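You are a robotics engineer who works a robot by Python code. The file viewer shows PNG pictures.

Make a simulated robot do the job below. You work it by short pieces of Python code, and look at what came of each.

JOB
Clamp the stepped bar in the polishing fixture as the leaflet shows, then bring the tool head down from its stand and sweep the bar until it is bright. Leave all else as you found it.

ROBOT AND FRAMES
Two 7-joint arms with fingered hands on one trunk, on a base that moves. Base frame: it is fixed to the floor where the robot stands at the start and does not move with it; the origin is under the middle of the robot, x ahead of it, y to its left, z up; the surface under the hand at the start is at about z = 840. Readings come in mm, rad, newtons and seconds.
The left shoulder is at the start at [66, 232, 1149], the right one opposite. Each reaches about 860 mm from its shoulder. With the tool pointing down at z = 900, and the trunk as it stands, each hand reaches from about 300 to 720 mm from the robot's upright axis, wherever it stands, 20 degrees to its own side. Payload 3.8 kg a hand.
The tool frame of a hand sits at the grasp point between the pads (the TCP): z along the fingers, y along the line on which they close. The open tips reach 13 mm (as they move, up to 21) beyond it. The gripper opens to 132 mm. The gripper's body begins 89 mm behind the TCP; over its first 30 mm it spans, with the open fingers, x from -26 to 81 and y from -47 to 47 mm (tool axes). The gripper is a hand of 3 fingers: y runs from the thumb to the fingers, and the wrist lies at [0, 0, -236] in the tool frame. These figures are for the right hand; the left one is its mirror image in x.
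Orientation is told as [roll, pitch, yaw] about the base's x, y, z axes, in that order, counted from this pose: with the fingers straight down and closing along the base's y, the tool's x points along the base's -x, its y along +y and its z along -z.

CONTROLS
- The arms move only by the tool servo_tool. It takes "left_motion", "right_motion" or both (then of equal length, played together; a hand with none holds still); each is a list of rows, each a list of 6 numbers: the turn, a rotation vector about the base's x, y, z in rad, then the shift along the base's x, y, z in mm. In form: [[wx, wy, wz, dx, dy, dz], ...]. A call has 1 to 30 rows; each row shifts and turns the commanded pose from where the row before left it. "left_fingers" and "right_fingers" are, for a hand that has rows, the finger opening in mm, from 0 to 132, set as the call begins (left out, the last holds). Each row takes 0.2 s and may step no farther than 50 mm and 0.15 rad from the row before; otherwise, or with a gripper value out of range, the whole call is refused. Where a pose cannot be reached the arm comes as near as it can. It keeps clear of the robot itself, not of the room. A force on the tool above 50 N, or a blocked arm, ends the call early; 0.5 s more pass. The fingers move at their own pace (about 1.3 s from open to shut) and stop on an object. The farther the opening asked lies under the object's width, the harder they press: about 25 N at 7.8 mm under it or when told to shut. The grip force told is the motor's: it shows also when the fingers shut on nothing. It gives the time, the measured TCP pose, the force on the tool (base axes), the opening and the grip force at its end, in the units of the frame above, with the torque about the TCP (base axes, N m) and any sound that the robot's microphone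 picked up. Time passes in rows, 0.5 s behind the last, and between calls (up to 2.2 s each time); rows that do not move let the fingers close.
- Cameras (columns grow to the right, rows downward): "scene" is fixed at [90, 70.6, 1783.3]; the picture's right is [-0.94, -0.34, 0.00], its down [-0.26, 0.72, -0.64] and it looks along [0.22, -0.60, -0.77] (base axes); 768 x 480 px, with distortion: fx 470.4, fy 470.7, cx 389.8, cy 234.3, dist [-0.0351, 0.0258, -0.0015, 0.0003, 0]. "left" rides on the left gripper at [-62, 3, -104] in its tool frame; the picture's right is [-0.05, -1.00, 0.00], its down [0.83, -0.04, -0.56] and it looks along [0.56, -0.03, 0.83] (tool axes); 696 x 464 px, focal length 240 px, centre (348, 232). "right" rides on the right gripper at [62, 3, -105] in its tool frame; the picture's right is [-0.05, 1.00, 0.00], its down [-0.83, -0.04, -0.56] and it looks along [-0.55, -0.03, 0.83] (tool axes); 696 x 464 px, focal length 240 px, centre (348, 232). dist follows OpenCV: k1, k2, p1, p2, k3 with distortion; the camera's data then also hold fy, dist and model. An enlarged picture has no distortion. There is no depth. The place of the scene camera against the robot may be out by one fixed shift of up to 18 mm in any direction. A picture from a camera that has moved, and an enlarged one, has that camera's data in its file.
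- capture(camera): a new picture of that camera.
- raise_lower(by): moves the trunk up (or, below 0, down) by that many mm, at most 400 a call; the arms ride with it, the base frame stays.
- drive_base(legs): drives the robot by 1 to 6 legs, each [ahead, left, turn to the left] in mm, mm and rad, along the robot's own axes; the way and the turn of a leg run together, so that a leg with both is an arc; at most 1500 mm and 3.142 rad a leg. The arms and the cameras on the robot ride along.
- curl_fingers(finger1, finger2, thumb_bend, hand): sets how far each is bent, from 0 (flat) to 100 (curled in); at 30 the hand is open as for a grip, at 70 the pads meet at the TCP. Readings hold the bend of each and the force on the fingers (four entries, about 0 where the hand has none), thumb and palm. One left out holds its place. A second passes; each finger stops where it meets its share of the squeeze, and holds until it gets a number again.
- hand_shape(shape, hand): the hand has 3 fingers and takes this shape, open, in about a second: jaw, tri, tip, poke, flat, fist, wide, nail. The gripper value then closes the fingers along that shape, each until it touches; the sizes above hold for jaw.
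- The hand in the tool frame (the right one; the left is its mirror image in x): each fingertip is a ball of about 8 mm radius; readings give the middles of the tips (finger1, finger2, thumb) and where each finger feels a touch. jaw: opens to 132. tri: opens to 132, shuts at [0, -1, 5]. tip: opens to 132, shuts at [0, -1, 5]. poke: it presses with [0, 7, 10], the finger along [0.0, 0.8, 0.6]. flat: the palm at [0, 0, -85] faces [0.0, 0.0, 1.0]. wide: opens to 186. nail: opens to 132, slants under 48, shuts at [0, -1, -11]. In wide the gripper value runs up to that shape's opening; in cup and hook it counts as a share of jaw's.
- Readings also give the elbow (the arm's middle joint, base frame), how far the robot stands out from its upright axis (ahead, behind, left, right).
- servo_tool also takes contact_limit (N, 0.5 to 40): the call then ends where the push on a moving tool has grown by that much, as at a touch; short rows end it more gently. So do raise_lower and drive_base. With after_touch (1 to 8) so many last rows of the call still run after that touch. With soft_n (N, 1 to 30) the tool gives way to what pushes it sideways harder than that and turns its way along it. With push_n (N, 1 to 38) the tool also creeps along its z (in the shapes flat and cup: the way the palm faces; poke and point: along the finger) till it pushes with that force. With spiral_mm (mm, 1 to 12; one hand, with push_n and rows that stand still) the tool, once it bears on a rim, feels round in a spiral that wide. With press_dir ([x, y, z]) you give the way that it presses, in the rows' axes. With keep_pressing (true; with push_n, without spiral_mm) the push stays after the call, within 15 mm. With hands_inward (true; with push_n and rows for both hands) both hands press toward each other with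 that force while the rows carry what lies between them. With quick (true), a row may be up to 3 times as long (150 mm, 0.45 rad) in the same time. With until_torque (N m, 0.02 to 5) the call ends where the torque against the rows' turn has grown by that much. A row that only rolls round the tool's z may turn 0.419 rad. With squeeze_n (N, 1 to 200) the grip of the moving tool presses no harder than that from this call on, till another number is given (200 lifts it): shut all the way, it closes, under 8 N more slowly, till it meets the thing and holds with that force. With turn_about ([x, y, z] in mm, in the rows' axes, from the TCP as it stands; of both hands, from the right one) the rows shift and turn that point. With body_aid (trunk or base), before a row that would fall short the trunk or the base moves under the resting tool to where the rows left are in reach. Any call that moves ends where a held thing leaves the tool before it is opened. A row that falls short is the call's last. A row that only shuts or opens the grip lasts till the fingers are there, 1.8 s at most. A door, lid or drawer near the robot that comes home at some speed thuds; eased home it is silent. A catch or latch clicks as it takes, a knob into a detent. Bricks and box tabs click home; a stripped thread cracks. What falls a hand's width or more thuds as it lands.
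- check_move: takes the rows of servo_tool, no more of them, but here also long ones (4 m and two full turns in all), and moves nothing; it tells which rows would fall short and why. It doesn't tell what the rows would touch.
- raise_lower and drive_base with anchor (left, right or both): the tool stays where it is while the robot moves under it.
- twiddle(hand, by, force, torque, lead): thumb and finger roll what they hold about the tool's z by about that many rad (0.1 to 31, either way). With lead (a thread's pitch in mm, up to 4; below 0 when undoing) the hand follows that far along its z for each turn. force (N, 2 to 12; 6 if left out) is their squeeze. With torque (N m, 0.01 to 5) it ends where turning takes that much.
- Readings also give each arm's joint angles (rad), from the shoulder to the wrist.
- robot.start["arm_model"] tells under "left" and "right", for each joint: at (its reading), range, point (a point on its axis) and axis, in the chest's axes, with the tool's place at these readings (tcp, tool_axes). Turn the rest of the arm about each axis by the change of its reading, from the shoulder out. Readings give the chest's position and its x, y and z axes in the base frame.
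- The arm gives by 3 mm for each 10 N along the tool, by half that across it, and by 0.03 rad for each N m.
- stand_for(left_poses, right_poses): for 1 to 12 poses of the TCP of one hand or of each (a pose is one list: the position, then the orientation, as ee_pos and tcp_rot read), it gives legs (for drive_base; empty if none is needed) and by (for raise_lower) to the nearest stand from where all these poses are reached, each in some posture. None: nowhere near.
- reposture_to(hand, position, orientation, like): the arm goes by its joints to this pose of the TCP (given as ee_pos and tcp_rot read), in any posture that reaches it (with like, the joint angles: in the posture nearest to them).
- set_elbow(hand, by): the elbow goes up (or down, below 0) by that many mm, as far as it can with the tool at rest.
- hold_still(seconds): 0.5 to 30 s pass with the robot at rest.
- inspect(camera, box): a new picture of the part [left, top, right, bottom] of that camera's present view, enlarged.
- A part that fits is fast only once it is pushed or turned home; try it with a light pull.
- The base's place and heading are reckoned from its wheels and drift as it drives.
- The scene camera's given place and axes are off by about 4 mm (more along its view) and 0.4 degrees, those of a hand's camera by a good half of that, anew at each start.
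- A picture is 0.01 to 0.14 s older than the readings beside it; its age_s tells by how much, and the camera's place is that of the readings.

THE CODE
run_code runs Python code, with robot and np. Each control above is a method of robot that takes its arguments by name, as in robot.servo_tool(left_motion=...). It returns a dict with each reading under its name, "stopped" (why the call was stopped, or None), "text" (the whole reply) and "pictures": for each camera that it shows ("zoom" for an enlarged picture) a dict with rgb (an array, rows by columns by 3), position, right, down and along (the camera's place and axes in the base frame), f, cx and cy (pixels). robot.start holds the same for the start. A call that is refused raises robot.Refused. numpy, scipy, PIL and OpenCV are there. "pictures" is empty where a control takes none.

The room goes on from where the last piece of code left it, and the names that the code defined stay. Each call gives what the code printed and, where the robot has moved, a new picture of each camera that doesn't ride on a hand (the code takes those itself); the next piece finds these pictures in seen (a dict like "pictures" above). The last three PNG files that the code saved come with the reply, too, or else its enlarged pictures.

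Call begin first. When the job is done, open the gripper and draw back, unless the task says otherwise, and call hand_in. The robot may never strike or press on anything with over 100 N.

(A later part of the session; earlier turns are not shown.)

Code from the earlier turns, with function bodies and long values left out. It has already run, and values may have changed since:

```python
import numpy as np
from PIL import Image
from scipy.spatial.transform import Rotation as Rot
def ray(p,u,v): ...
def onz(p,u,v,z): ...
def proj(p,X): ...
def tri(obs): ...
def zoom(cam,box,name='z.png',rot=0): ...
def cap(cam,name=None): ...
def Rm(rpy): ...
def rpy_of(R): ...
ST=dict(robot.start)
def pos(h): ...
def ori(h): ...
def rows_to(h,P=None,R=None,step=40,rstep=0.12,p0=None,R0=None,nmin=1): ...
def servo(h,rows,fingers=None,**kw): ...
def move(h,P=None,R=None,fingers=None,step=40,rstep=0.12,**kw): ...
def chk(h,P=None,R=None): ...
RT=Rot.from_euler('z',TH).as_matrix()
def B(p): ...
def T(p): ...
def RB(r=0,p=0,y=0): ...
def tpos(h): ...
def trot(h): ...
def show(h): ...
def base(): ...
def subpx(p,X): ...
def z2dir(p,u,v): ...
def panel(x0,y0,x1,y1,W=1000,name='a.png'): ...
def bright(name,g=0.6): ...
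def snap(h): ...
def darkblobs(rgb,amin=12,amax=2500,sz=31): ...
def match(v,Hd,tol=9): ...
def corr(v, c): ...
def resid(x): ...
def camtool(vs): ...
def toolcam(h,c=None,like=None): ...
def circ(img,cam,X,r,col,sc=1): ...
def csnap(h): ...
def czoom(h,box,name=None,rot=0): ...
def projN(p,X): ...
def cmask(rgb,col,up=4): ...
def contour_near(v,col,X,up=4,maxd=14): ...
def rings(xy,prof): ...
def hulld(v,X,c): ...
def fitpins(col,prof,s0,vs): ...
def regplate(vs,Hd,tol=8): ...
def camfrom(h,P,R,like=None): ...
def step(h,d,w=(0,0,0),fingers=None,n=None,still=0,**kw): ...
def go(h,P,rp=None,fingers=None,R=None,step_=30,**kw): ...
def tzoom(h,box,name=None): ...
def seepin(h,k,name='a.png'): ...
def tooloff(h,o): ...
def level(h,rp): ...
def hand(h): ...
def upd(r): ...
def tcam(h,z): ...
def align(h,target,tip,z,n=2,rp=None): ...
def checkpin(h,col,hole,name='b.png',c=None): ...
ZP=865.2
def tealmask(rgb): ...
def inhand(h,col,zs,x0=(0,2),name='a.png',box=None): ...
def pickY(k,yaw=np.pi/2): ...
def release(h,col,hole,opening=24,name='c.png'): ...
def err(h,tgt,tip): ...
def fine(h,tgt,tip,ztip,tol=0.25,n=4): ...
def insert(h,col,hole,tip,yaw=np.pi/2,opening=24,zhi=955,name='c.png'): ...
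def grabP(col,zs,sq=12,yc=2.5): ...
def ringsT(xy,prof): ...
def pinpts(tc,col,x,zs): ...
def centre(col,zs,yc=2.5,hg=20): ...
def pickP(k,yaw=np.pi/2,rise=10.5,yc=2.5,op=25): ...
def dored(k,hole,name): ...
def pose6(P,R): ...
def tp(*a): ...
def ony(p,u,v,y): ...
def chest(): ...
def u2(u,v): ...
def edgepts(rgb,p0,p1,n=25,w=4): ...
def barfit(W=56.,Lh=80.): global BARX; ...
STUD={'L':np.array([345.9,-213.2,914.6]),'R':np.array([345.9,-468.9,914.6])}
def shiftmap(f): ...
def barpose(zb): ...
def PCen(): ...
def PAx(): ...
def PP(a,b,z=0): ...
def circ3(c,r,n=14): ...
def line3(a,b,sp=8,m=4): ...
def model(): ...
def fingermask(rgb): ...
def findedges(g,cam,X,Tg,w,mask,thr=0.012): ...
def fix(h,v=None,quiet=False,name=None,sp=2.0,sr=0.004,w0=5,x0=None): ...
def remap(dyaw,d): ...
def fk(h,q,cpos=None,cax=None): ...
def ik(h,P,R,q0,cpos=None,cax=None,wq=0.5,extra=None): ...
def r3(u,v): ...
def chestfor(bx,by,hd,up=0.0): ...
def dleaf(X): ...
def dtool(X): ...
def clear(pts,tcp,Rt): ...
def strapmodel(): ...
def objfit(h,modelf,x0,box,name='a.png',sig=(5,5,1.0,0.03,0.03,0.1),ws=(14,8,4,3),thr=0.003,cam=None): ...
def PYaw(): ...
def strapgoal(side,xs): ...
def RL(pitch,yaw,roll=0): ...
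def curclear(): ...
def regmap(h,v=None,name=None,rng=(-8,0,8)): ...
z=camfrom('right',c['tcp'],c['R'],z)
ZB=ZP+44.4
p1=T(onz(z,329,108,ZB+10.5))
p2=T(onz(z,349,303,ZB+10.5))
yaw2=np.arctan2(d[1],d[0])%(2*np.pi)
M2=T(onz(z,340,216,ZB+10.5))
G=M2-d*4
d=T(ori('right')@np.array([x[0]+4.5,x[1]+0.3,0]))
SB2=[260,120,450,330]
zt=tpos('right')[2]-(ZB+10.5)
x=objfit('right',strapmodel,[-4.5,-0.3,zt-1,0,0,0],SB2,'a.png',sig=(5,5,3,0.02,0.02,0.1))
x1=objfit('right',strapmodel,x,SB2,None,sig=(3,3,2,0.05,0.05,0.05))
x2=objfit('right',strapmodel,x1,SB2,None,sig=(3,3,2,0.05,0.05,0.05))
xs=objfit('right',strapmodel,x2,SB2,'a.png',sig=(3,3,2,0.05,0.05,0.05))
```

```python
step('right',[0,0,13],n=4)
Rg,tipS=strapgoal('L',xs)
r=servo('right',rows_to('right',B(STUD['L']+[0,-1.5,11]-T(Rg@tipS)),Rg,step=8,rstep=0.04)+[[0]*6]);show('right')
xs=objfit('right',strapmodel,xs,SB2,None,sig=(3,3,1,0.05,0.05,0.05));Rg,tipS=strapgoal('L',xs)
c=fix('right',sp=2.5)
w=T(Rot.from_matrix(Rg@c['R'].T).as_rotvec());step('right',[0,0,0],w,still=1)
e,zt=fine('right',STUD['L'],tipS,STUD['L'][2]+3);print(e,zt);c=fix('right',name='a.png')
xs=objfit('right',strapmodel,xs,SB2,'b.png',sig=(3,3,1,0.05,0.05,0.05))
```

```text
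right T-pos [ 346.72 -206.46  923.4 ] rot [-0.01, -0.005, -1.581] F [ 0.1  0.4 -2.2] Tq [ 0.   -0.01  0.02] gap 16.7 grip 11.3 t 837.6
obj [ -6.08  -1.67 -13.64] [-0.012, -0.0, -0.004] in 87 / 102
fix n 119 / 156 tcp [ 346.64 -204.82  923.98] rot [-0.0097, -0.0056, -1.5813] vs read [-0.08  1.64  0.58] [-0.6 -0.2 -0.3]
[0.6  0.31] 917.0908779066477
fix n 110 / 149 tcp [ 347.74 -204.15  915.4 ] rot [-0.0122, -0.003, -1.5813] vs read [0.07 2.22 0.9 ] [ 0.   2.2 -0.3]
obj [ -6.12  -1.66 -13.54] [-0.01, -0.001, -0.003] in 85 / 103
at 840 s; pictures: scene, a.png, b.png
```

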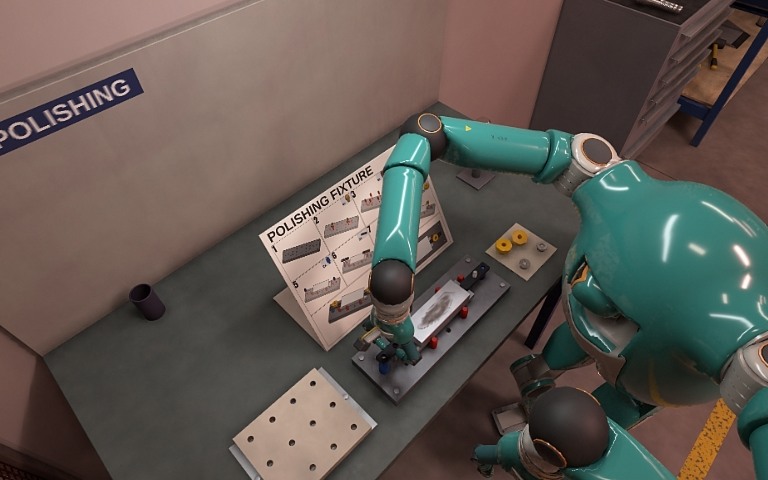

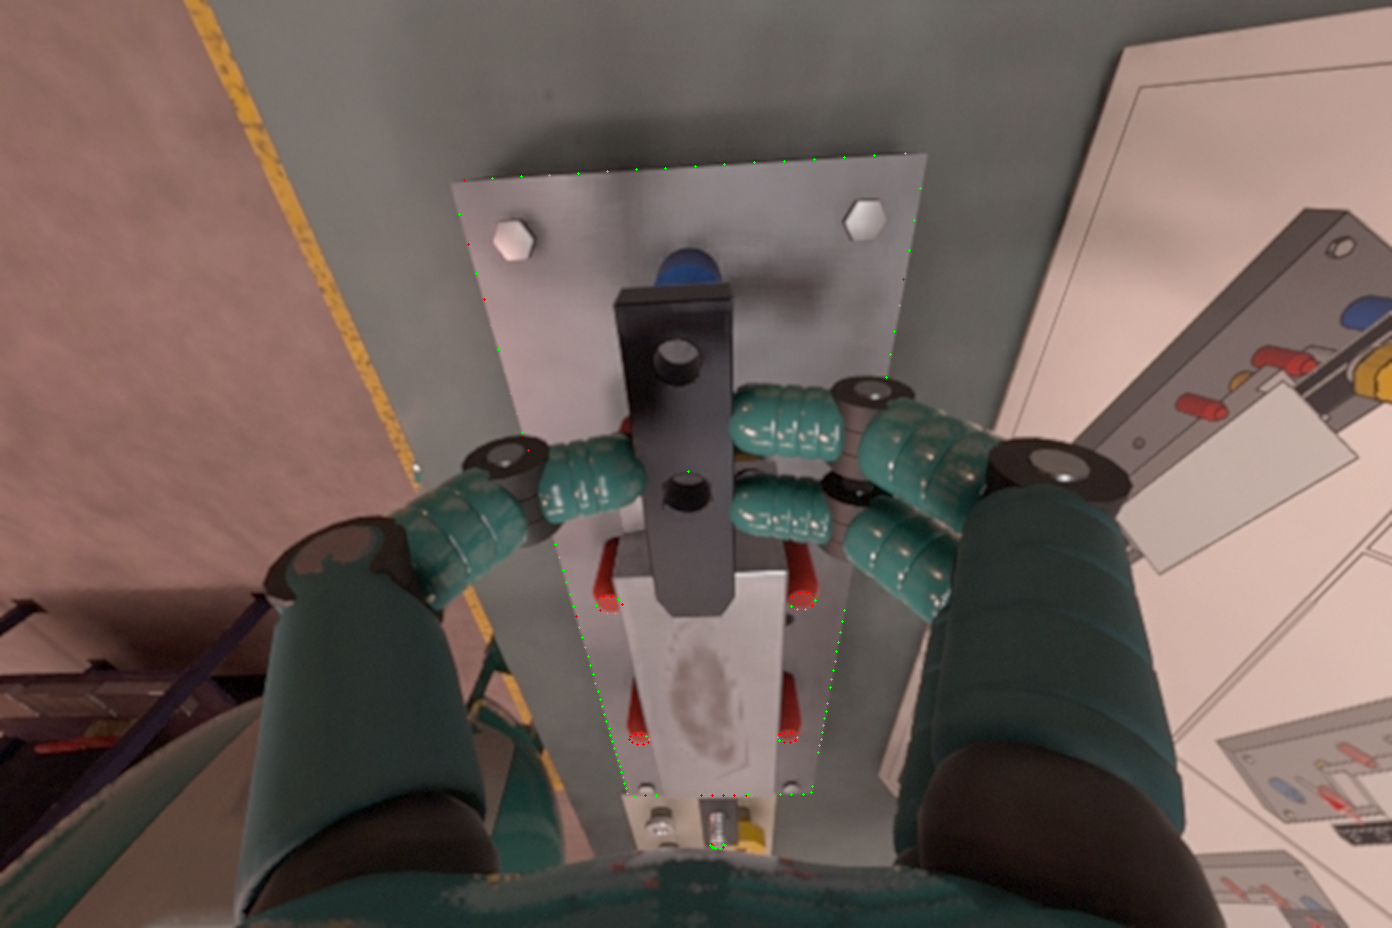

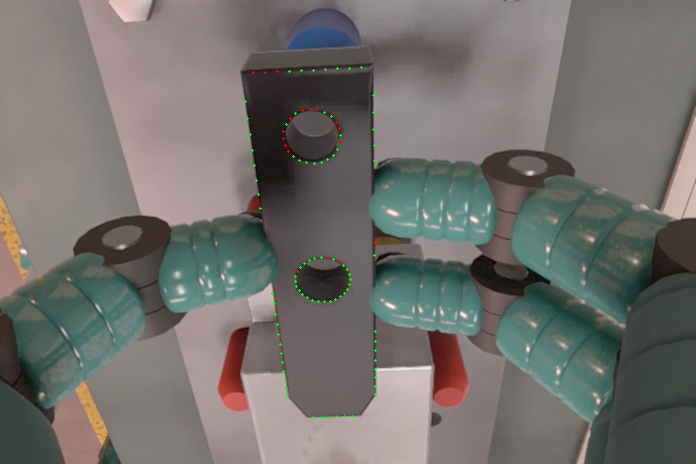

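```python
step('right',[0.4,0.2,0],still=1)
r=step('right',[0,0,-12],n=20,contact_limit=2.5);show('right');e,zt,c=err('right',STUD['L'],tipS);print(e,zt)
if not r.get('stopped'):
    r=step('right',[0,0,-20],n=28,contact_limit=3);show('right');e,zt,c=err('right',STUD['L'],tipS);print(e,zt)
xs2=objfit('right',strapmodel,xs,SB2,'b.png',sig=(3,3,1,0.05,0.05,0.05));hand('right')
```

```text
right T-pos [ 349.78 -205.21  902.8 ] rot [-0.01, -0.005, -1.581] F [ 1.1 -0.4 -1.9] Tq [-0.01 -0.   -0.01] gap 16.7 grip 12.0 t 844.9
[0.41 0.09] 904.8054533986231
STOPPED: stopped in row 28 (right hand): the force on the tool changed by as much as was asked; the commanded pose now lies on the row's line, as far along as the tool got
right T-pos [ 348.17 -204.07  885.9 ] rot [-0.013, -0.001, -1.582] F [-0.4  0.8  0.7] Tq [-0.02 -0.04  0.03] gap 16.7 grip 12.0 t 850.9
[ 0.23 -0.18] 887.8326875969136
obj [ -6.09  -1.57 -13.72] [-0.003, 0.002, -0.01] in 74 / 102
 tips [[11.8, 15.5, -10.3], [-11.8, 15.2, -10.2], [-0.4, -19.4, -12.2]] ff [5.8, 5.8, 0.0, 0.0, 11.5, 0.0] touch [[10.4, 9.5, -10.2], [-11.8, 10.5, -11.1], [-0.6, -12.8, -12.3]]
at 851 s; pictures: scene, b.png
```

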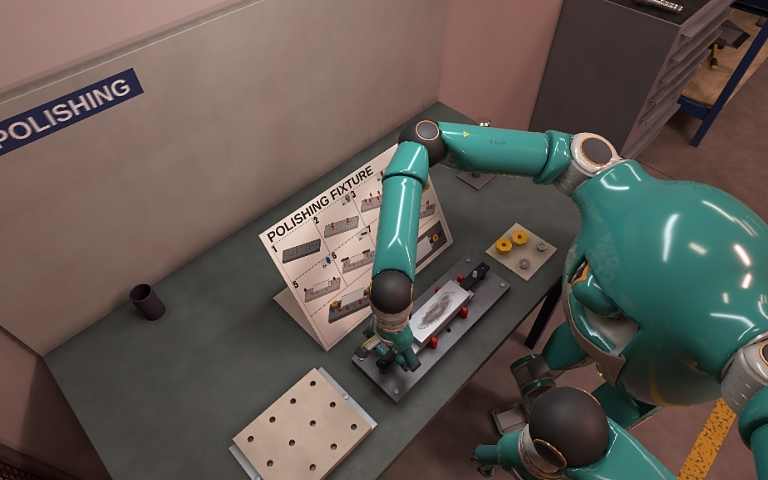

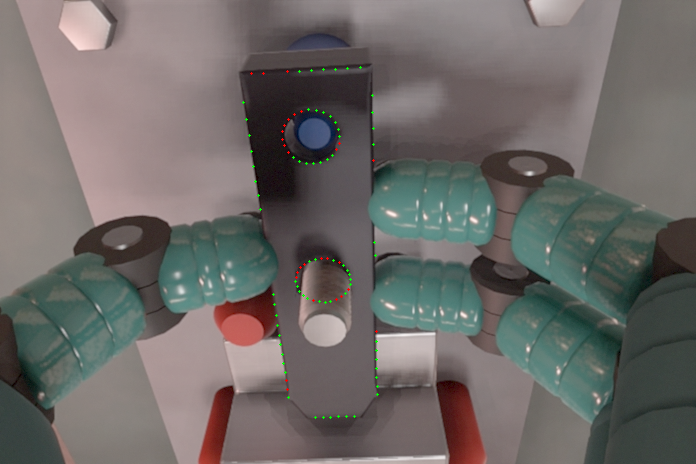

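```python
step('right',[0,0,0.3]);servo('right',[[0]*6]*3,33);hand('right')
step('right',[0,0,60],n=6,still=1);c=fix('right')
x=objfit('right',strapmodel,np.r_[B(np.r_[STUD['L'][:2],900]),Rot.from_matrix(RB(0,0,PYaw()+np.pi)).as_rotvec()],[270,90,440,260],'a.png',cam=c,sig=(3,3,3,0.05,0.05,0.05))
print(STUD['L'],rpy_of(RT.T@Rot.from_rotvec(x[3:]).as_matrix()))
go('right',[370,-340,1060],(0,0,4.0));curclear()
upd(robot.drive_base(legs=[[-150*np.cos(1.095),150*np.sin(1.095),0],[0,0,-1.095],[0,300,0]]));base();show('right');show('left');print(T(ST['right_elbow']),T(ST['left_elbow']))
```

```text
tips [[11.9, 24.5, -11.8], [-12.3, 24.6, -11.6], [0.1, -26.4, -12.2]] ff [0.1, 0.0, 0.1, 0.1, 0.0, 0.0] touch None
fix n 134 / 170 tcp [ 347.9  -204.68  947.46] rot [-0.0123, -0.0028, -1.5807] vs read [-0.35  1.54  0.06] [-1.8 -0.7  1.3]
obj [ 346.41 -209.8   899.77] [-2.634, -1.706, -0.014] in 102 / 117
[ 346.8  -209.85  914.6 ] [ 0.    0.01 -1.57]
  clear leaf 146.0 tool 227.0 elbow [ 548. -582. 1293.] [2.278, 1.309, -1.515, 2.054, -1.105, 1.539, -0.134]
base T [-112.25 -325.46] -0.021 trunk [-429.0, 52.0]
right T-pos [ 288.42 -501.15 1059.6 ] rot [-0.001, 0.005, 2.889] F [ 0.7  0.4 -0.3] Tq [-0.01 -0.02  0.01] gap 32.7 grip 0.1 t 863.5
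left T-pos [ 339.42 -109.19 1080.8 ] rot [-0.002, -0.005, 0.785] F [-0.1 -0.5  0.7] Tq [-0.01  0.02 -0.04] gap 59.9 grip 0.0 t 863.5
[ 151.42 -768.99 1291.1 ] [ 185.61  127.57 1224.3 ]
at 864 s; pictures: scene, a.png
```

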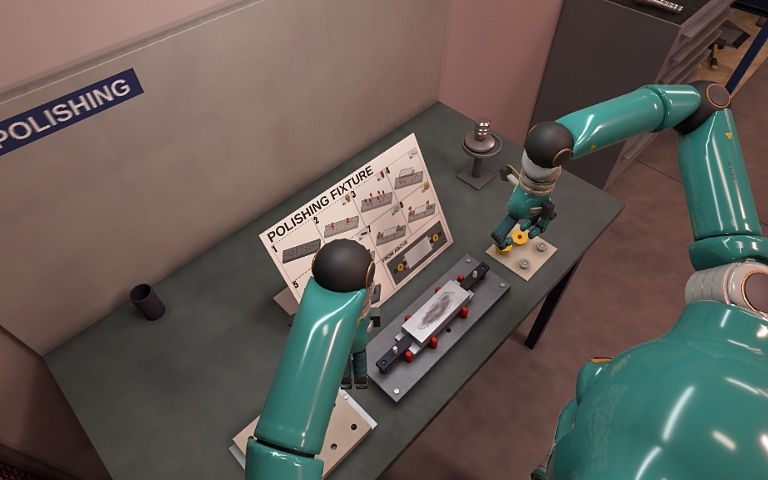

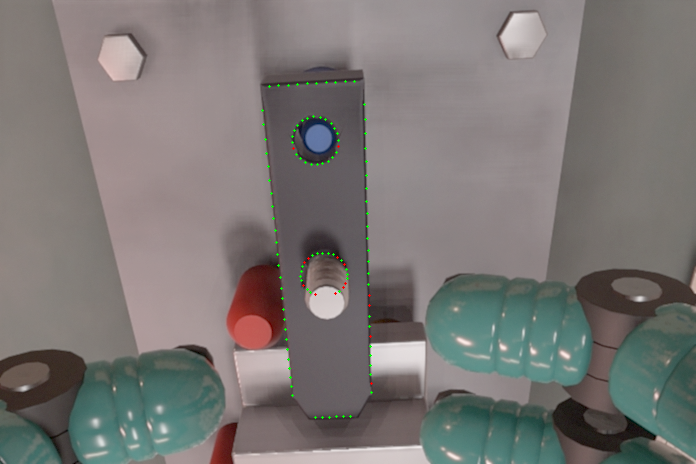

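```python
go('left',[290,40,1080],(0,0,0.8))
upd(robot.hand_shape(shape='jaw',hand='right'))
go('right',[345,-500,985],(0,0,1.57),fingers=110)
f=regmap('right',rng=(-10,0,10));shiftmap(f)
wv=[]
for P,rp,bx in [([345,-500,985],(0,0,1.57),None),([320,-650,940],(0,0,1.57),[200,40,500,280]),([335,-640,935],(0,0,3.14),[170,60,530,300]),([320,-625,940],(0,0,4.71),[200,40,500,280]),([310,-640,940],(0,0,0.3),[170,40,530,280])]:
    if rp[2]==0.3: go('right',[320,-640,960],(0,0,3.0));go('right',[320,-640,960],(0,0,1.6))
    go('right',P,rp)
    if bx is None: fix('right');continue
    wv.append(tzoom('right',bx))
print(ST['right_joint angles'])
Image.fromarray(np.vstack([np.hstack([v['rgb'] for v in wv[:2]]),np.hstack([v['rgb'] for v in wv[2:4]])])).save('a.png')
```

```text
fix n 145 / 170 tcp [ 341.61 -486.46  985.34] rot [-0.0049, -0.0017, 1.5881] vs read [-1.88 12.44 -0.66] [ 3.7 -0.9 21.1]
plate centre [ 346.25 -337.54  865.2 ] -> [ 351.27 -350.11  865.2 ] dyaw -0.0211
fix n 127 / 167 tcp [ 345.31 -500.05  983.96] rot [0.0095, 0.001, 1.5666] vs read [-1.08  0.94  0.46] [-1.  -0.4 -0.4]
[2.168, 1.583, -1.843, 2.065, -1.332, 1.307, 2.091]
at 887 s; pictures: scene, a.png
```

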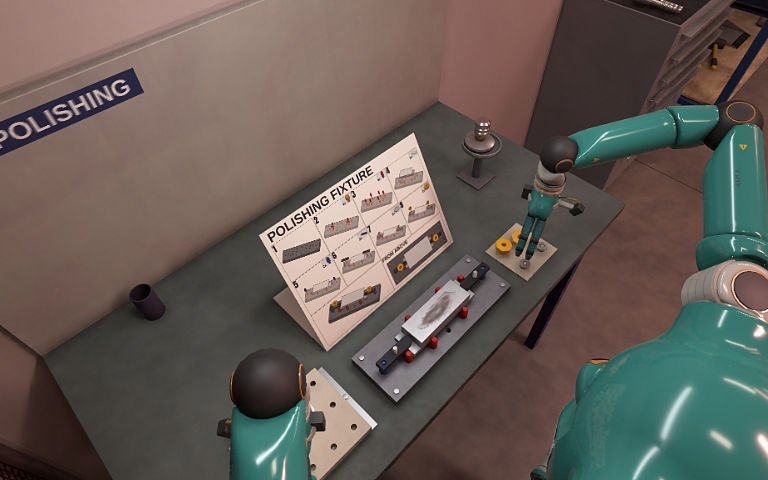

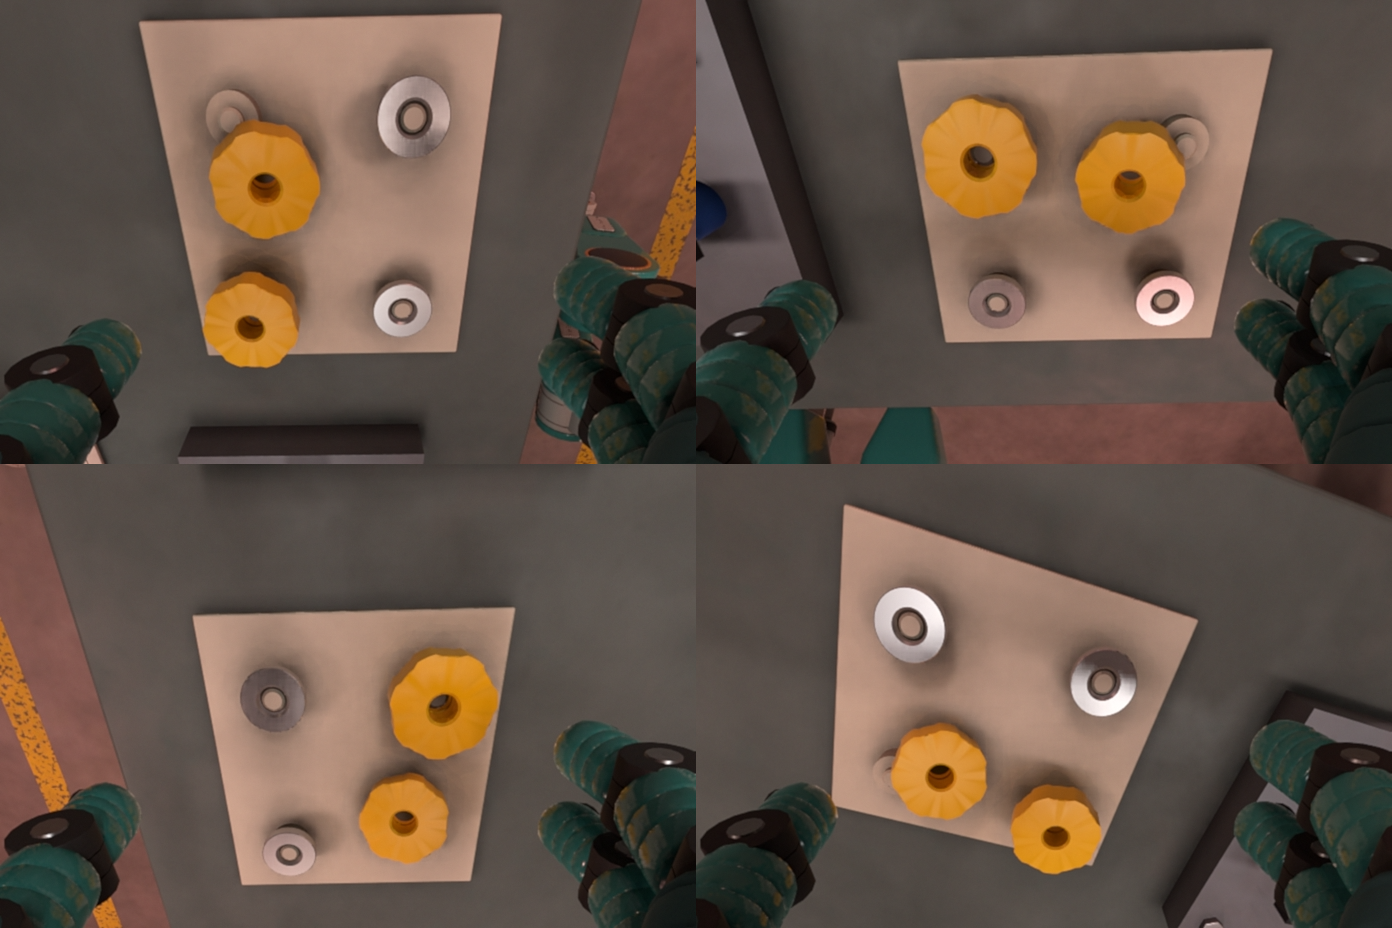

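```python
def q4(*uv): 
    offs=[(0,0),(696,0),(0,464),(696,464)]
    return tp(*[(wv[i],a[0]-offs[i][0],a[1]-offs[i][1]) for i,a in enumerate(uv) if a])
W1=q4((402,310),(996,302),(273,699),(1104,683));W2=q4((414,117),(1164,300),(289,853),(909,625))
N1=q4((250,326),(978,162),(444,709),(1054,838));N2=q4((265,187),(1129,185),(404,822),(940,776))
print('W1',W1,'\nW2',W2,'\nN1',N1,'\nN2',N2)
print('post',q4((231,119),(1184,145),None,None),'card',q4((139,21),(1271,48),(471,880),(832,806)),q4((456,351),(946,342),(193,616),(1197,620)))
print('washer dia',np.linalg.norm(onz(wv[0],377,117,W2[0][2])-onz(wv[0],450,117,W2[0][2])),'hole',np.linalg.norm(onz(wv[0],396,117,W2[0][2])-onz(wv[0],432,117,W2[0][2])))
print('nut dia',np.linalg.norm(onz(wv[1],922-696,160,N1[0][2])-onz(wv[1],1037-696,160,N1[0][2])),'hole',np.linalg.norm(onz(wv[1],960-696,162,N1[0][2])-onz(wv[1],996-696,162,N1[0][2])))
Rv=RL(0,1.57,0.6)
r=chk('right',B([320,-730,900]),Rv)
if 'every row' in r['text']:
    go('right',[320,-740,960],R=Rv);go('right',[320,-740,905],R=Rv);sv_=tzoom('right',[220,130,480,300],'a.png');Image.open('a.png').rotate(180).resize((1392,928)).save('a.png');bright('a.png',0.8)
```

```text
W1 (array([ 293.71, -619.44,  858.4 ]), [1.0, 0.3, 1.1, 1.5]) 
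W2 (array([ 291.77, -694.35,  858.96]), [2.1, 0.8, 1.2, 2.1]) 
N1 (array([ 358.42, -621.55,  873.2 ]), [0.7, 1.2, 1.9, 1.1]) 
N2 (array([ 345.8 , -674.68,  865.86]), [1.7, 1.4, 1.9, 1.8])
post (array([ 356.54, -695.83,  857.12]), [1.2, 1.1]) card (array([ 385.56, -725.66,  845.8 ]), [2.9, 1.1, 1.4, 0.7]) (array([ 264.92, -590.02,  846.38]), [0.9, 0.7, 1.5, 1.9])
washer dia 25.526955869536867 hole 12.58864185984582
nut dia 39.86277641307671 hole 12.508419030145907
every row is in reach
right fingertips at the last pose, as now bent (base frame): [[-66.0, -777.0, 891.0], [-58.0, -759.0, 904.0], [54.0, -820.0, 898.0]]
at 891 s; pictures: scene, a.png
```

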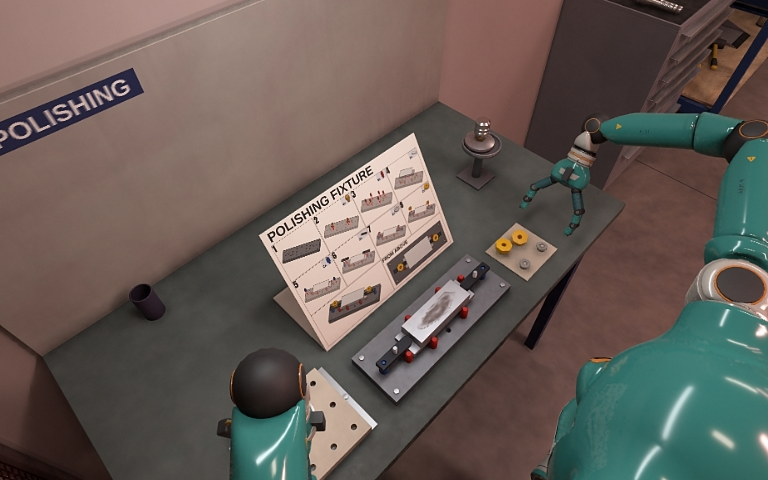

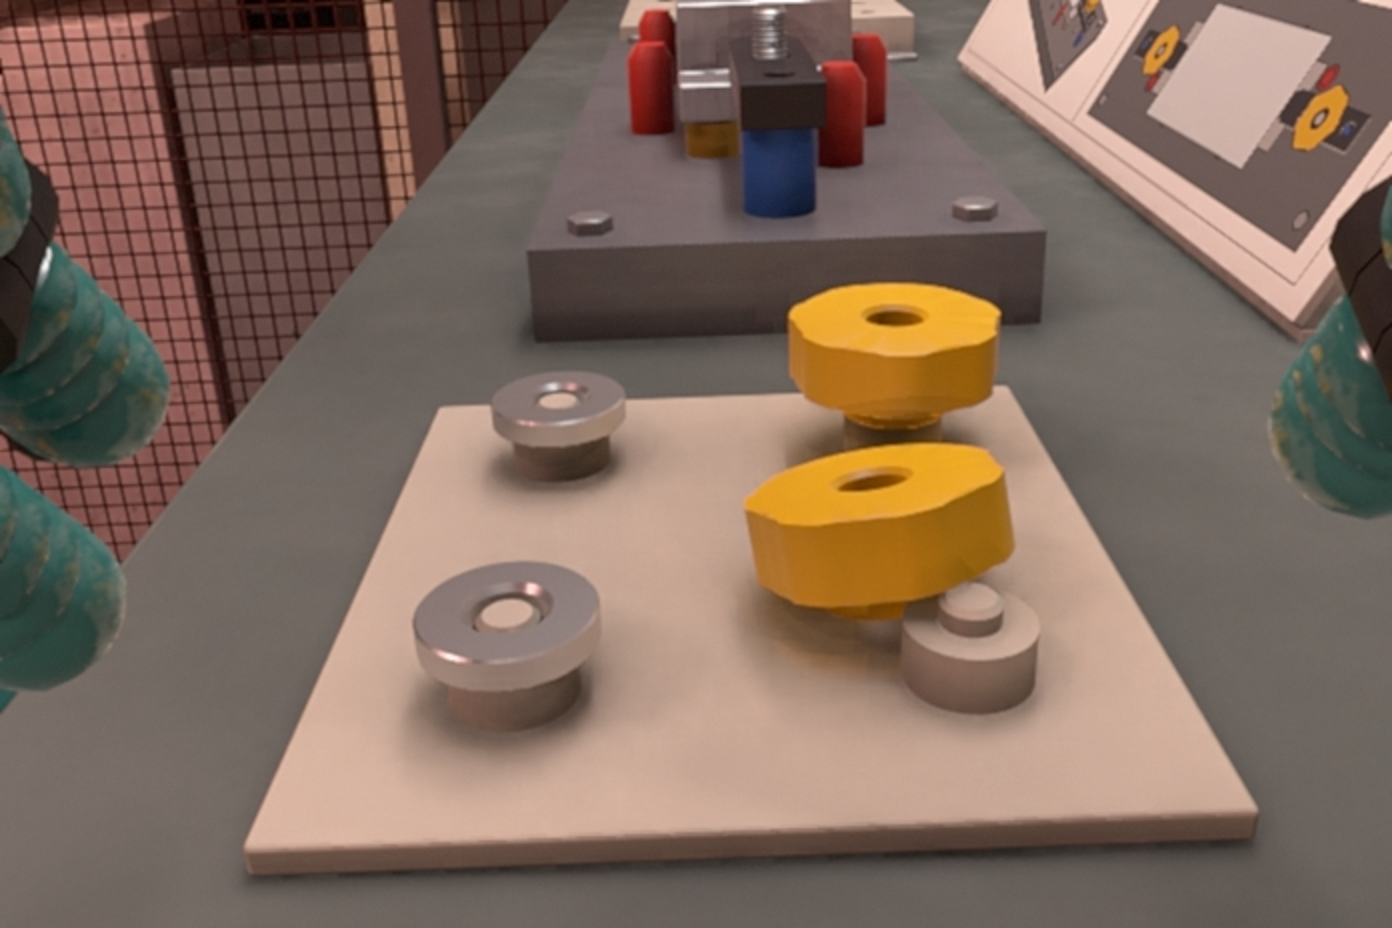

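```python
go('right',[320,-720,970],R=Rv);go('right',[300,-660,970],(0,0,2.4),fingers=36)
def washermodel():
    F=[circ3([0,0,0],12.6,60),circ3([0,0,0],6.3,30)]
    return np.vstack([f[0] for f in F]),np.vstack([f[1] for f in F]),np.concatenate([[i]*len(f[0]) for i,f in enumerate(F)])
WB=[290,150,410,250]
def pickW(W,yaw=np.pi,yc=1.2):
    h='right';off=T(RB(0,0,yaw)@np.array([0,yc,0]))
    go(h,[W[0]-off[0],W[1]-off[1],930],(0,0,yaw),fingers=36)
    go(h,[W[0]-off[0],W[1]-off[1],880],(0,0,yaw))
    x=objfit(h,washermodel,[0,yc,tpos(h)[2]-W[2],0,0,0],[290,140,410,240],None,sig=(4,4,1.5,0.005,0.005,0.01),ws=(22,12,6,3))
    d=T(ori(h)@np.array([x[0],x[1]-yc,0]));d[2]=864-tpos(h)[2]
    step(h,d,n=5,contact_limit=3,still=1)
    r=step(h,[0,0,-10],n=16,contact_limit=2.0);show(h);hand(h)
    step(h,[0,0,0.6],still=1)
    x=objfit(h,washermodel,[0,yc,-0.5,0,0,0],WB,'a.png',sig=(4,4,3,0.005,0.005,0.01),ws=(22,12,6,3))
    return x
x=pickW(W1[0])
```

```text
obj [ 0.85  1.73 20.35] [-0.0, -0.001, 0.0] in 73 / 85
STOPPED: stopped in row 9 (right hand): the force on the tool changed by as much as was asked; the commanded pose now lies on the row's line, as far along as the tool got
right T-pos [ 292.64 -618.75  859.5 ] rot [0.002, 0.004, -3.139] F [-0.1  0.3  2.2] Tq [-0.03 -0.   -0.02] gap 35.8 grip 0.0 t 900.3
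 tips [[12.5, 25.6, 4.7], [-11.6, 26.0, 5.7], [0.3, -26.6, 4.1]] ff [1.0, 0.7, 0.0, 0.0, 0.0, 0.0] touch [[10.2, 25.6, 14.9], [-14.1, 25.2, 15.0], None]
obj [0.13 0.84 0.9 ] [0.0, 0.0, 0.0] in 59 / 74
at 901 s; pictures: scene, a.png
```

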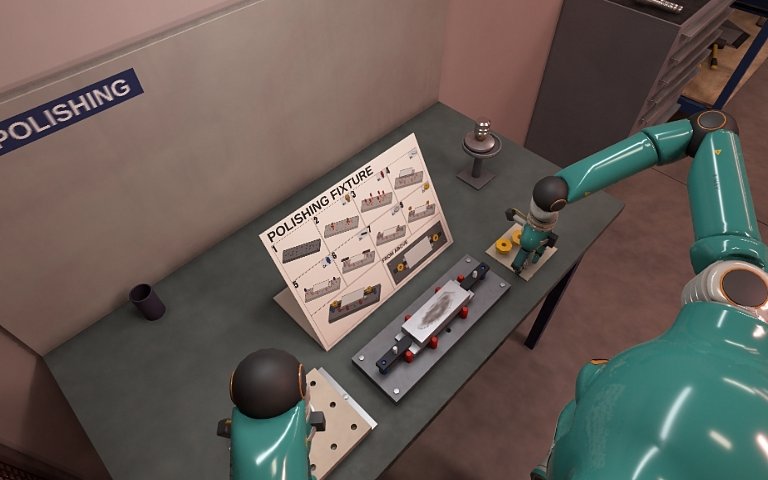

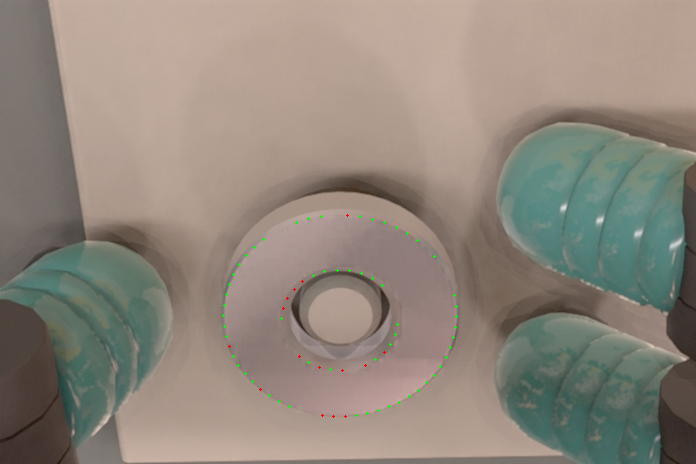

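```python
def grabW(x,rise=1.3):
    h='right'
    step(h,[0,0,rise],still=1)
    x=objfit(h,washermodel,x+[0,0,rise,0,0,0],WB,None,sig=(2,2,2,0.005,0.005,0.01))
    servo(h,[[0]*6]*3,0,squeeze_n=8);upd(robot.hold_still(seconds=2));show(h);hand(h)
    step(h,[0,0,8],n=6,still=2)
    x=objfit(h,washermodel,x,WB,'a.png',sig=(2,2,1,0.1,0.1,0.01));hand(h)
    upd(robot.hold_still(seconds=2))
    x=objfit(h,washermodel,x,WB,'a.png',sig=(2,2,1,0.1,0.1,0.01));show(h)
    return x
xw=grabW(x)
```

```text
obj [0.21 0.89 1.87] [0.001, 0.0, 0.0] in 52 / 72
right T-pos [ 293.06 -618.23  860.9 ] rot [0.0, 0.004, -3.14] F [-0.4 -0.5 -0.3] Tq [-0.02  0.02  0.02] gap 16.9 grip 5.5 t 904.8
 tips [[12.5, 16.8, 5.5], [-12.4, 16.1, 5.6], [0.2, -19.1, 3.9]] ff [3.1, 2.9, 0.1, 0.0, 5.3, 0.0] touch [[6.5, 12.4, 6.0], [-9.1, 10.8, 5.3], [1.4, -11.9, 3.8]]
obj [0.23 1.09 1.51] [0.02, -0.089, -0.0] in 46 / 60
 tips [[12.5, 16.8, 5.5], [-12.4, 16.1, 5.6], [0.2, -19.1, 3.9]] ff [3.2, 2.7, 0.0, 0.0, 5.5, 0.1] touch [[6.9, 11.6, 5.3], [-9.0, 11.5, 5.6], [1.3, -11.9, 5.3]]
obj [-0.03  1.02  1.27] [0.014, -0.04, 0.0] in 47 / 56
right T-pos [ 293.18 -617.52  869.2 ] rot [0.0, 0.004, -3.139] F [-1.1 -0.7 -0.5] Tq [ 0.01  0.06 -0.01] gap 16.9 grip 5.7 t 908.5
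at 909 s; pictures: scene, a.png
```

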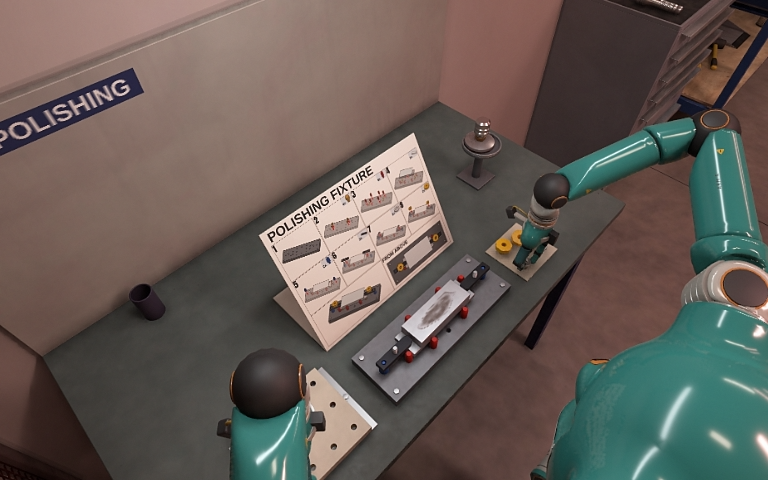

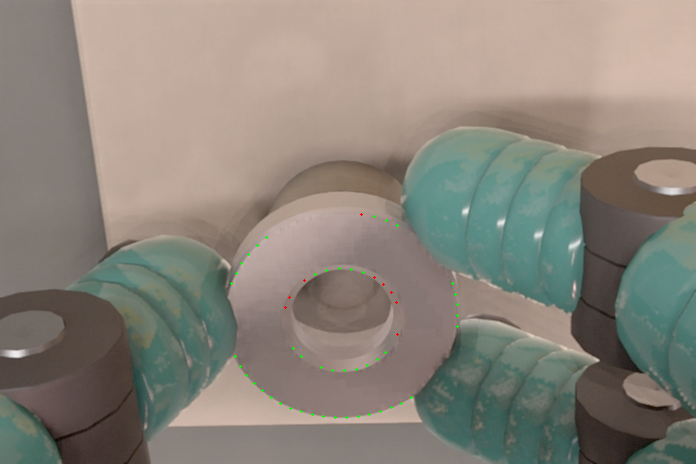

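```python
USE={'plate','reds'}
def putW(side,xw,yaw):
    h='right';tipW=np.array([xw[0],xw[1],6.5]);S=STUD[side];Rg=RB(0,0,yaw)
    step(h,[0,0,940-tpos(h)[2]],n=6)
    rows=rows_to(h,B(np.r_[S[:2],940+6.5]-T(Rg@tipW)*[1,1,0]-[0,0,6.5]),Rg,step=15,rstep=0.08)
    for i in range(0,len(rows),29):
        r=servo(h,rows[i:i+29]+[[0]*6])
        if r.get('stopped'): return False
    x=objfit(h,washermodel,[xw[0],xw[1],1.9,0,0,0],WB,'a.png',sig=(2,2,0.3,0.03,0.03,0.01));tipW=np.array([x[0],x[1],6.5])
    c=fix(h);w=T(Rot.from_matrix(Rg@c['R'].T).as_rotvec());step(h,[0,0,-10],w,still=1)
    for o in [(0,0),(0,0.9),(0,-0.9),(0.9,0),(-0.9,0)]:
        if any(o): step(h,[0,0,2.5])
        e,zt=fine(h,S[:2]+o,tipW,S[2]+2.5);print(e,zt)
        r=step(h,[0,0,(S[2]-6)-zt],n=17,contact_limit=1.8);e,zt,c=err(h,S,tipW);print('after',e,zt);show(h)
        x=objfit(h,washermodel,x,WB,'b.png',sig=(2,2,1.5,0.1,0.1,0.01))
        if zt<S[2]-3.5: return True
        if ST['right_finger_gap']<10: return False
    return False
ok=putW('R',[0.2,1.0],np.pi/2);print(ok)
zoom('scene',[440,240,520,310],'c.png');
```

```text
obj [-0.55  1.17  1.85] [0.01, -0.004, 0.0] in 51 / 65
fix n 80 / 102 tcp [ 349.75 -477.68  940.23] rot [-0.0001, 0.0, 1.5675] vs read [-0.95  0.58  1.03] [-2.   1.9 -4.5]
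[-0.05 -0.07] 917.09387340933
after [ 0.52 -1.22] 909.4422194013168
right T-pos [ 349.59 -477.99  915.  ] rot [-0.002, -0.002, 1.572] F [0.8 0.  0.2] Tq [ 0.01  0.   -0.01] gap 17.2 grip 5.8 t 920.5
obj [0.07 1.25 1.45] [0.039, -0.047, -0.0] in 56 / 70
True
at 921 s; pictures: scene, a.png, b.png, c.png
```

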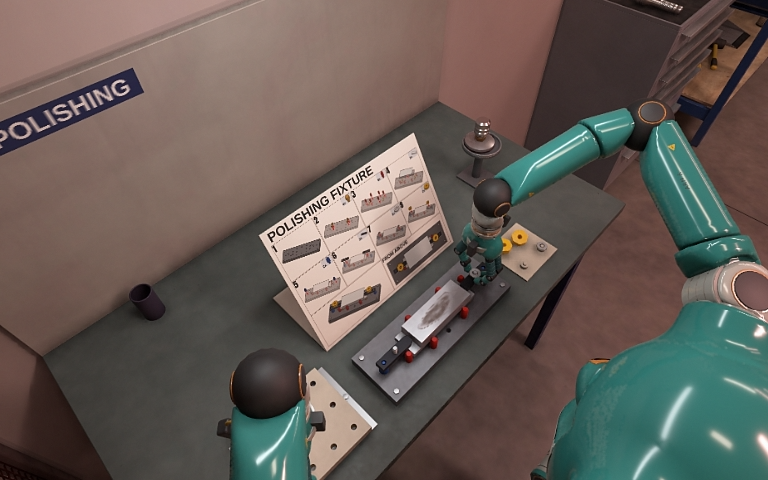

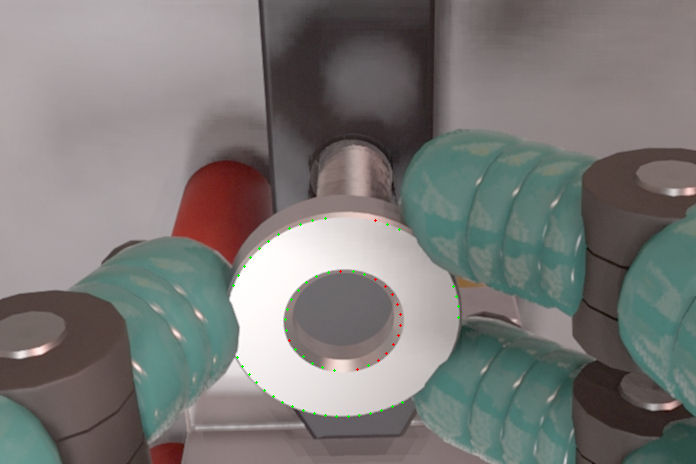

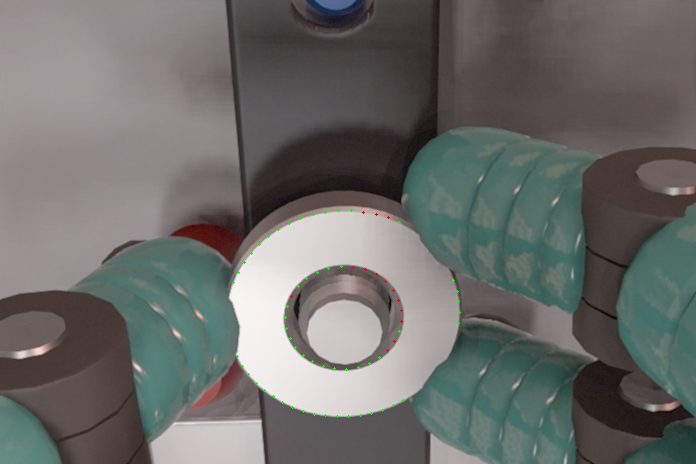

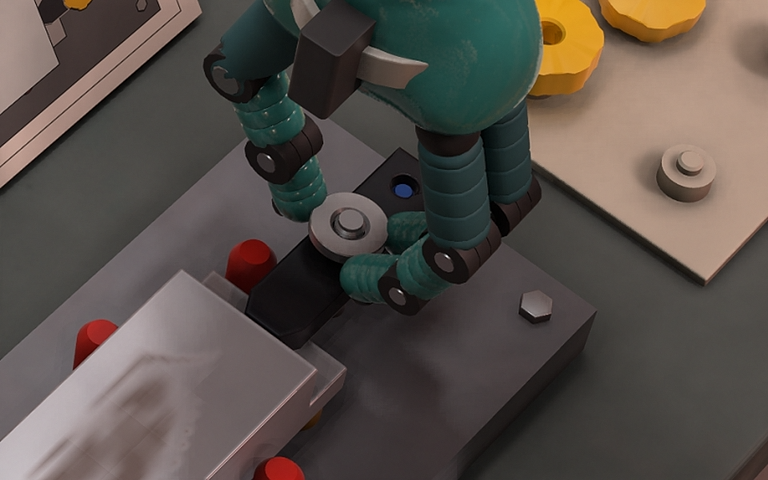

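```python
def dropW(side,name='c.png'):
    h='right'
    r=step(h,[0,0,-9],n=16,contact_limit=1.8);show(h);hand(h)
    step(h,[0,0,0.3]);servo(h,[[0]*6]*3,32);step(h,[0,0,30],n=4,still=1);c=fix(h)
    x=objfit(h,washermodel,np.r_[B(np.r_[STUD[side][:2],904.5]),Rot.from_matrix(RB(0,0,0)).as_rotvec()],[290,130,410,230],name,cam=c,sig=(3,3,3,0.05,0.05,0.01))
    print(STUD[side])
dropW('R')
step('right',[0,0,20]);go('right',[310,-620,960],(0,0,2.6),fingers=36)
x=pickW(W2[0])
```

```text
STOPPED: stopped in row 6 (right hand): the force on the tool changed by as much as was asked; the commanded pose now lies on the row's line, as far along as the tool got
right T-pos [ 349.4  -479.28  912.5 ] rot [-0.002, -0.002, 1.572] F [-0.9  0.3  1.8] Tq [-0.01  0.03 -0.01] gap 16.5 grip 6.4 t 922.2
 tips [[11.4, 16.2, 5.7], [-12.5, 15.8, 4.5], [0.2, -17.6, 3.3]] ff [4.6, 3.4, 0.1, 0.0, 5.7, 0.0] touch [[8.0, 11.7, 6.7], [-9.2, 10.7, 5.4], [0.6, -12.2, 4.6]]
fix n 90 / 108 tcp [ 348.2  -477.76  943.93] rot [-0.0011, 0.0001, 1.5687] vs read [-0.7   0.65  2.63] [-2.1  0.9 -3.3]
obj [ 347.47 -477.71  907.81] [0.654, 3.067, 0.005] in 78 / 83
[ 347.4  -478.06  914.6 ]
obj [-0.34 -0.57 20.39] [0.0, 0.0, -0.0] in 69 / 89
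STOPPED: stopped in row 12 (right hand): the force on the tool changed by as much as was asked; the commanded pose now lies on the row's line, as far along as the tool got
right T-pos [ 290.05 -692.19  858.7 ] rot [0.003, 0.0, -3.138] F [ 0.5  0.  -0.3] Tq [ 0.    0.   -0.02] gap 37.6 grip 0.1 t 935.0
 tips [[12.1, 25.7, 4.7], [-11.8, 26.1, 5.3], [-0.1, -26.9, 4.1]] ff [0.0, 0.2, 0.0, 0.0, 0.1, 0.0] touch None
obj [0.52 2.05 1.4 ] [0.0, 0.0, -0.0] in 62 / 85
at 936 s; pictures: scene, c.png, a.png
```

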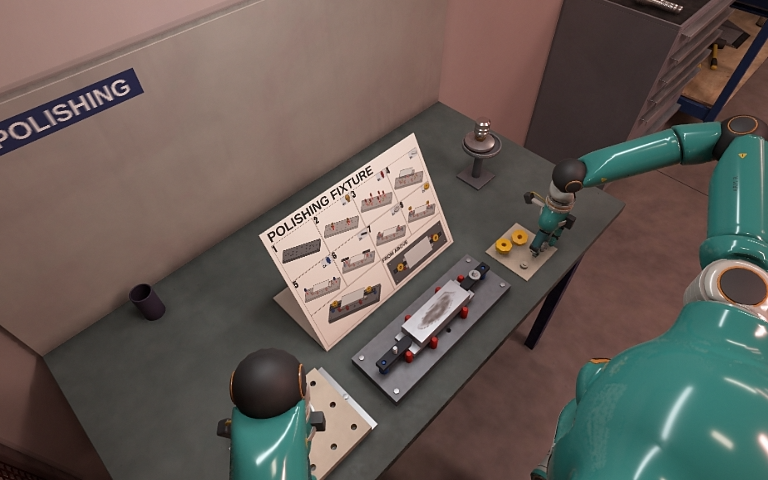

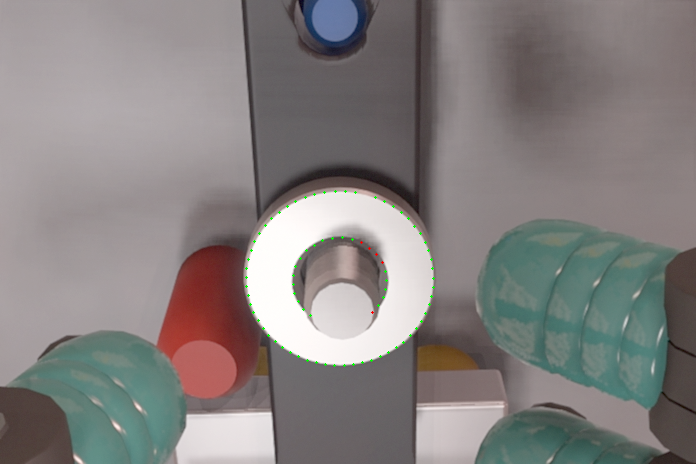

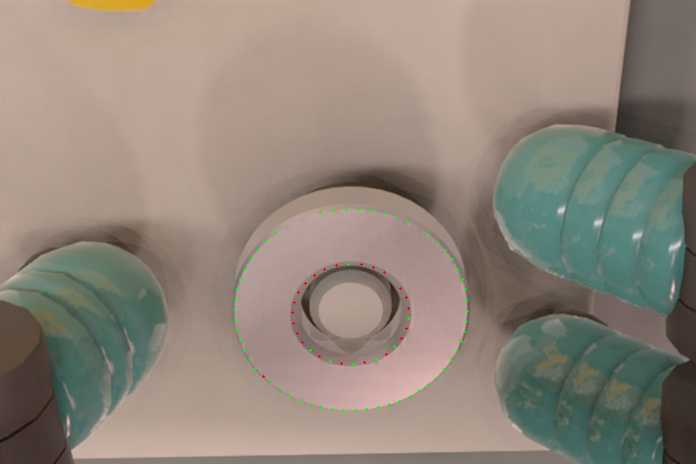

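```python
d=T(ori('right')@np.array([x[0]-0.1,x[1]-1.0,0]));step('right',[d[0],d[1],0],still=1);x[:2]=[0.1,1.0]
xw=grabW(x,rise=1.0)
if ST['right_finger_gap']>13:
    ok=putW('L',[0.1,xw[1]],1.5*np.pi);print(ok)
    if ok: dropW('L')
```

```text
obj [-0.25  1.4   2.54] [0.0, 0.001, -0.0] in 68 / 88
right T-pos [ 290.59 -693.15  861.2 ] rot [0.003, 0.0, -3.14] F [-0.1 -1.   0. ] Tq [ 0.02 -0.    0.01] gap 18.9 grip 7.6 t 940.7
 tips [[12.3, 15.7, 5.1], [-11.5, 16.0, 4.6], [0.1, -17.9, 4.4]] ff [3.1, 4.2, 0.0, 0.1, 6.6, 0.1] touch [[7.6, 12.7, 5.0], [-9.0, 12.1, 5.3], [0.9, -10.5, 4.6]]
obj [-0.19  1.18  2.37] [0.02, -0.002, -0.0] in 45 / 59
 tips [[12.3, 15.7, 5.1], [-11.5, 16.0, 4.6], [0.1, -17.9, 4.4]] ff [3.1, 4.2, 0.0, 0.0, 6.4, 0.1] touch [[6.4, 11.3, 5.0], [-9.2, 10.7, 5.0], [0.6, -11.2, 4.2]]
obj [-0.1   1.21  2.22] [0.023, 0.0, 0.0] in 42 / 61
right T-pos [ 289.29 -692.2   868.9 ] rot [0.003, 0.0, -3.14] F [0.2 0.8 0. ] Tq [0.02 0.03 0.01] gap 18.9 grip 8.0 t 944.4
obj [0.35 1.41 1.89] [0.011, -0.006, -0.0] in 54 / 67
fix n 108 / 135 tcp [ 352.43 -219.6   940.51] rot [-0.0021, 0.0058, -1.5741] vs read [-0.2   0.11  0.01] [ 3.8 -0.9 -2.1]
[ 0.39 -0.15] 917.3113873819514
after [-0.16 -0.21] 909.4433650896783
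right T-pos [ 353.47 -222.07  915.3 ] rot [0.004, -0.006, -1.563] F [-0.7 -0.3 -0.2] Tq [0.04 0.02 0.02] gap 18.9 grip 8.4 t 959.8
obj [0.48 1.41 1.71] [0.033, -0.004, 0.0] in 61 / 66
True
STOPPED: stopped in row 10 (right hand): the force on the tool changed by as much as was asked; the commanded pose now lies on the row's line, as far along as the tool got
right T-pos [ 353.84 -221.91  912.2 ] rot [0.004, -0.004, -1.563] F [1.  0.5 1.8] Tq [-0.01 -0.03  0.  ] gap 19.0 grip 8.4 t 962.3
 tips [[12.3, 15.7, 5.1], [-11.5, 16.0, 4.6], [-0.3, -18.0, 2.9]] ff [4.6, 4.2, 0.0, 0.0, 6.5, 0.1] touch [[7.9, 12.1, 5.6], [-8.6, 11.2, 4.6], [1.2, -10.7, 4.4]]
fix n 107 / 156 tcp [ 353.03 -222.94  941.76] rot [0.0046, -0.0044, -1.5654] vs read [ 0.33  0.58 -0.14] [ 1.6 -0.6 -2.4]
obj [ 354.76 -222.66  907.08] [0.654, 3.07, -0.006] in 79 / 84
[ 354.51 -222.46  914.6 ]
at 966 s; pictures: scene, a.png, b.png, c.png
```

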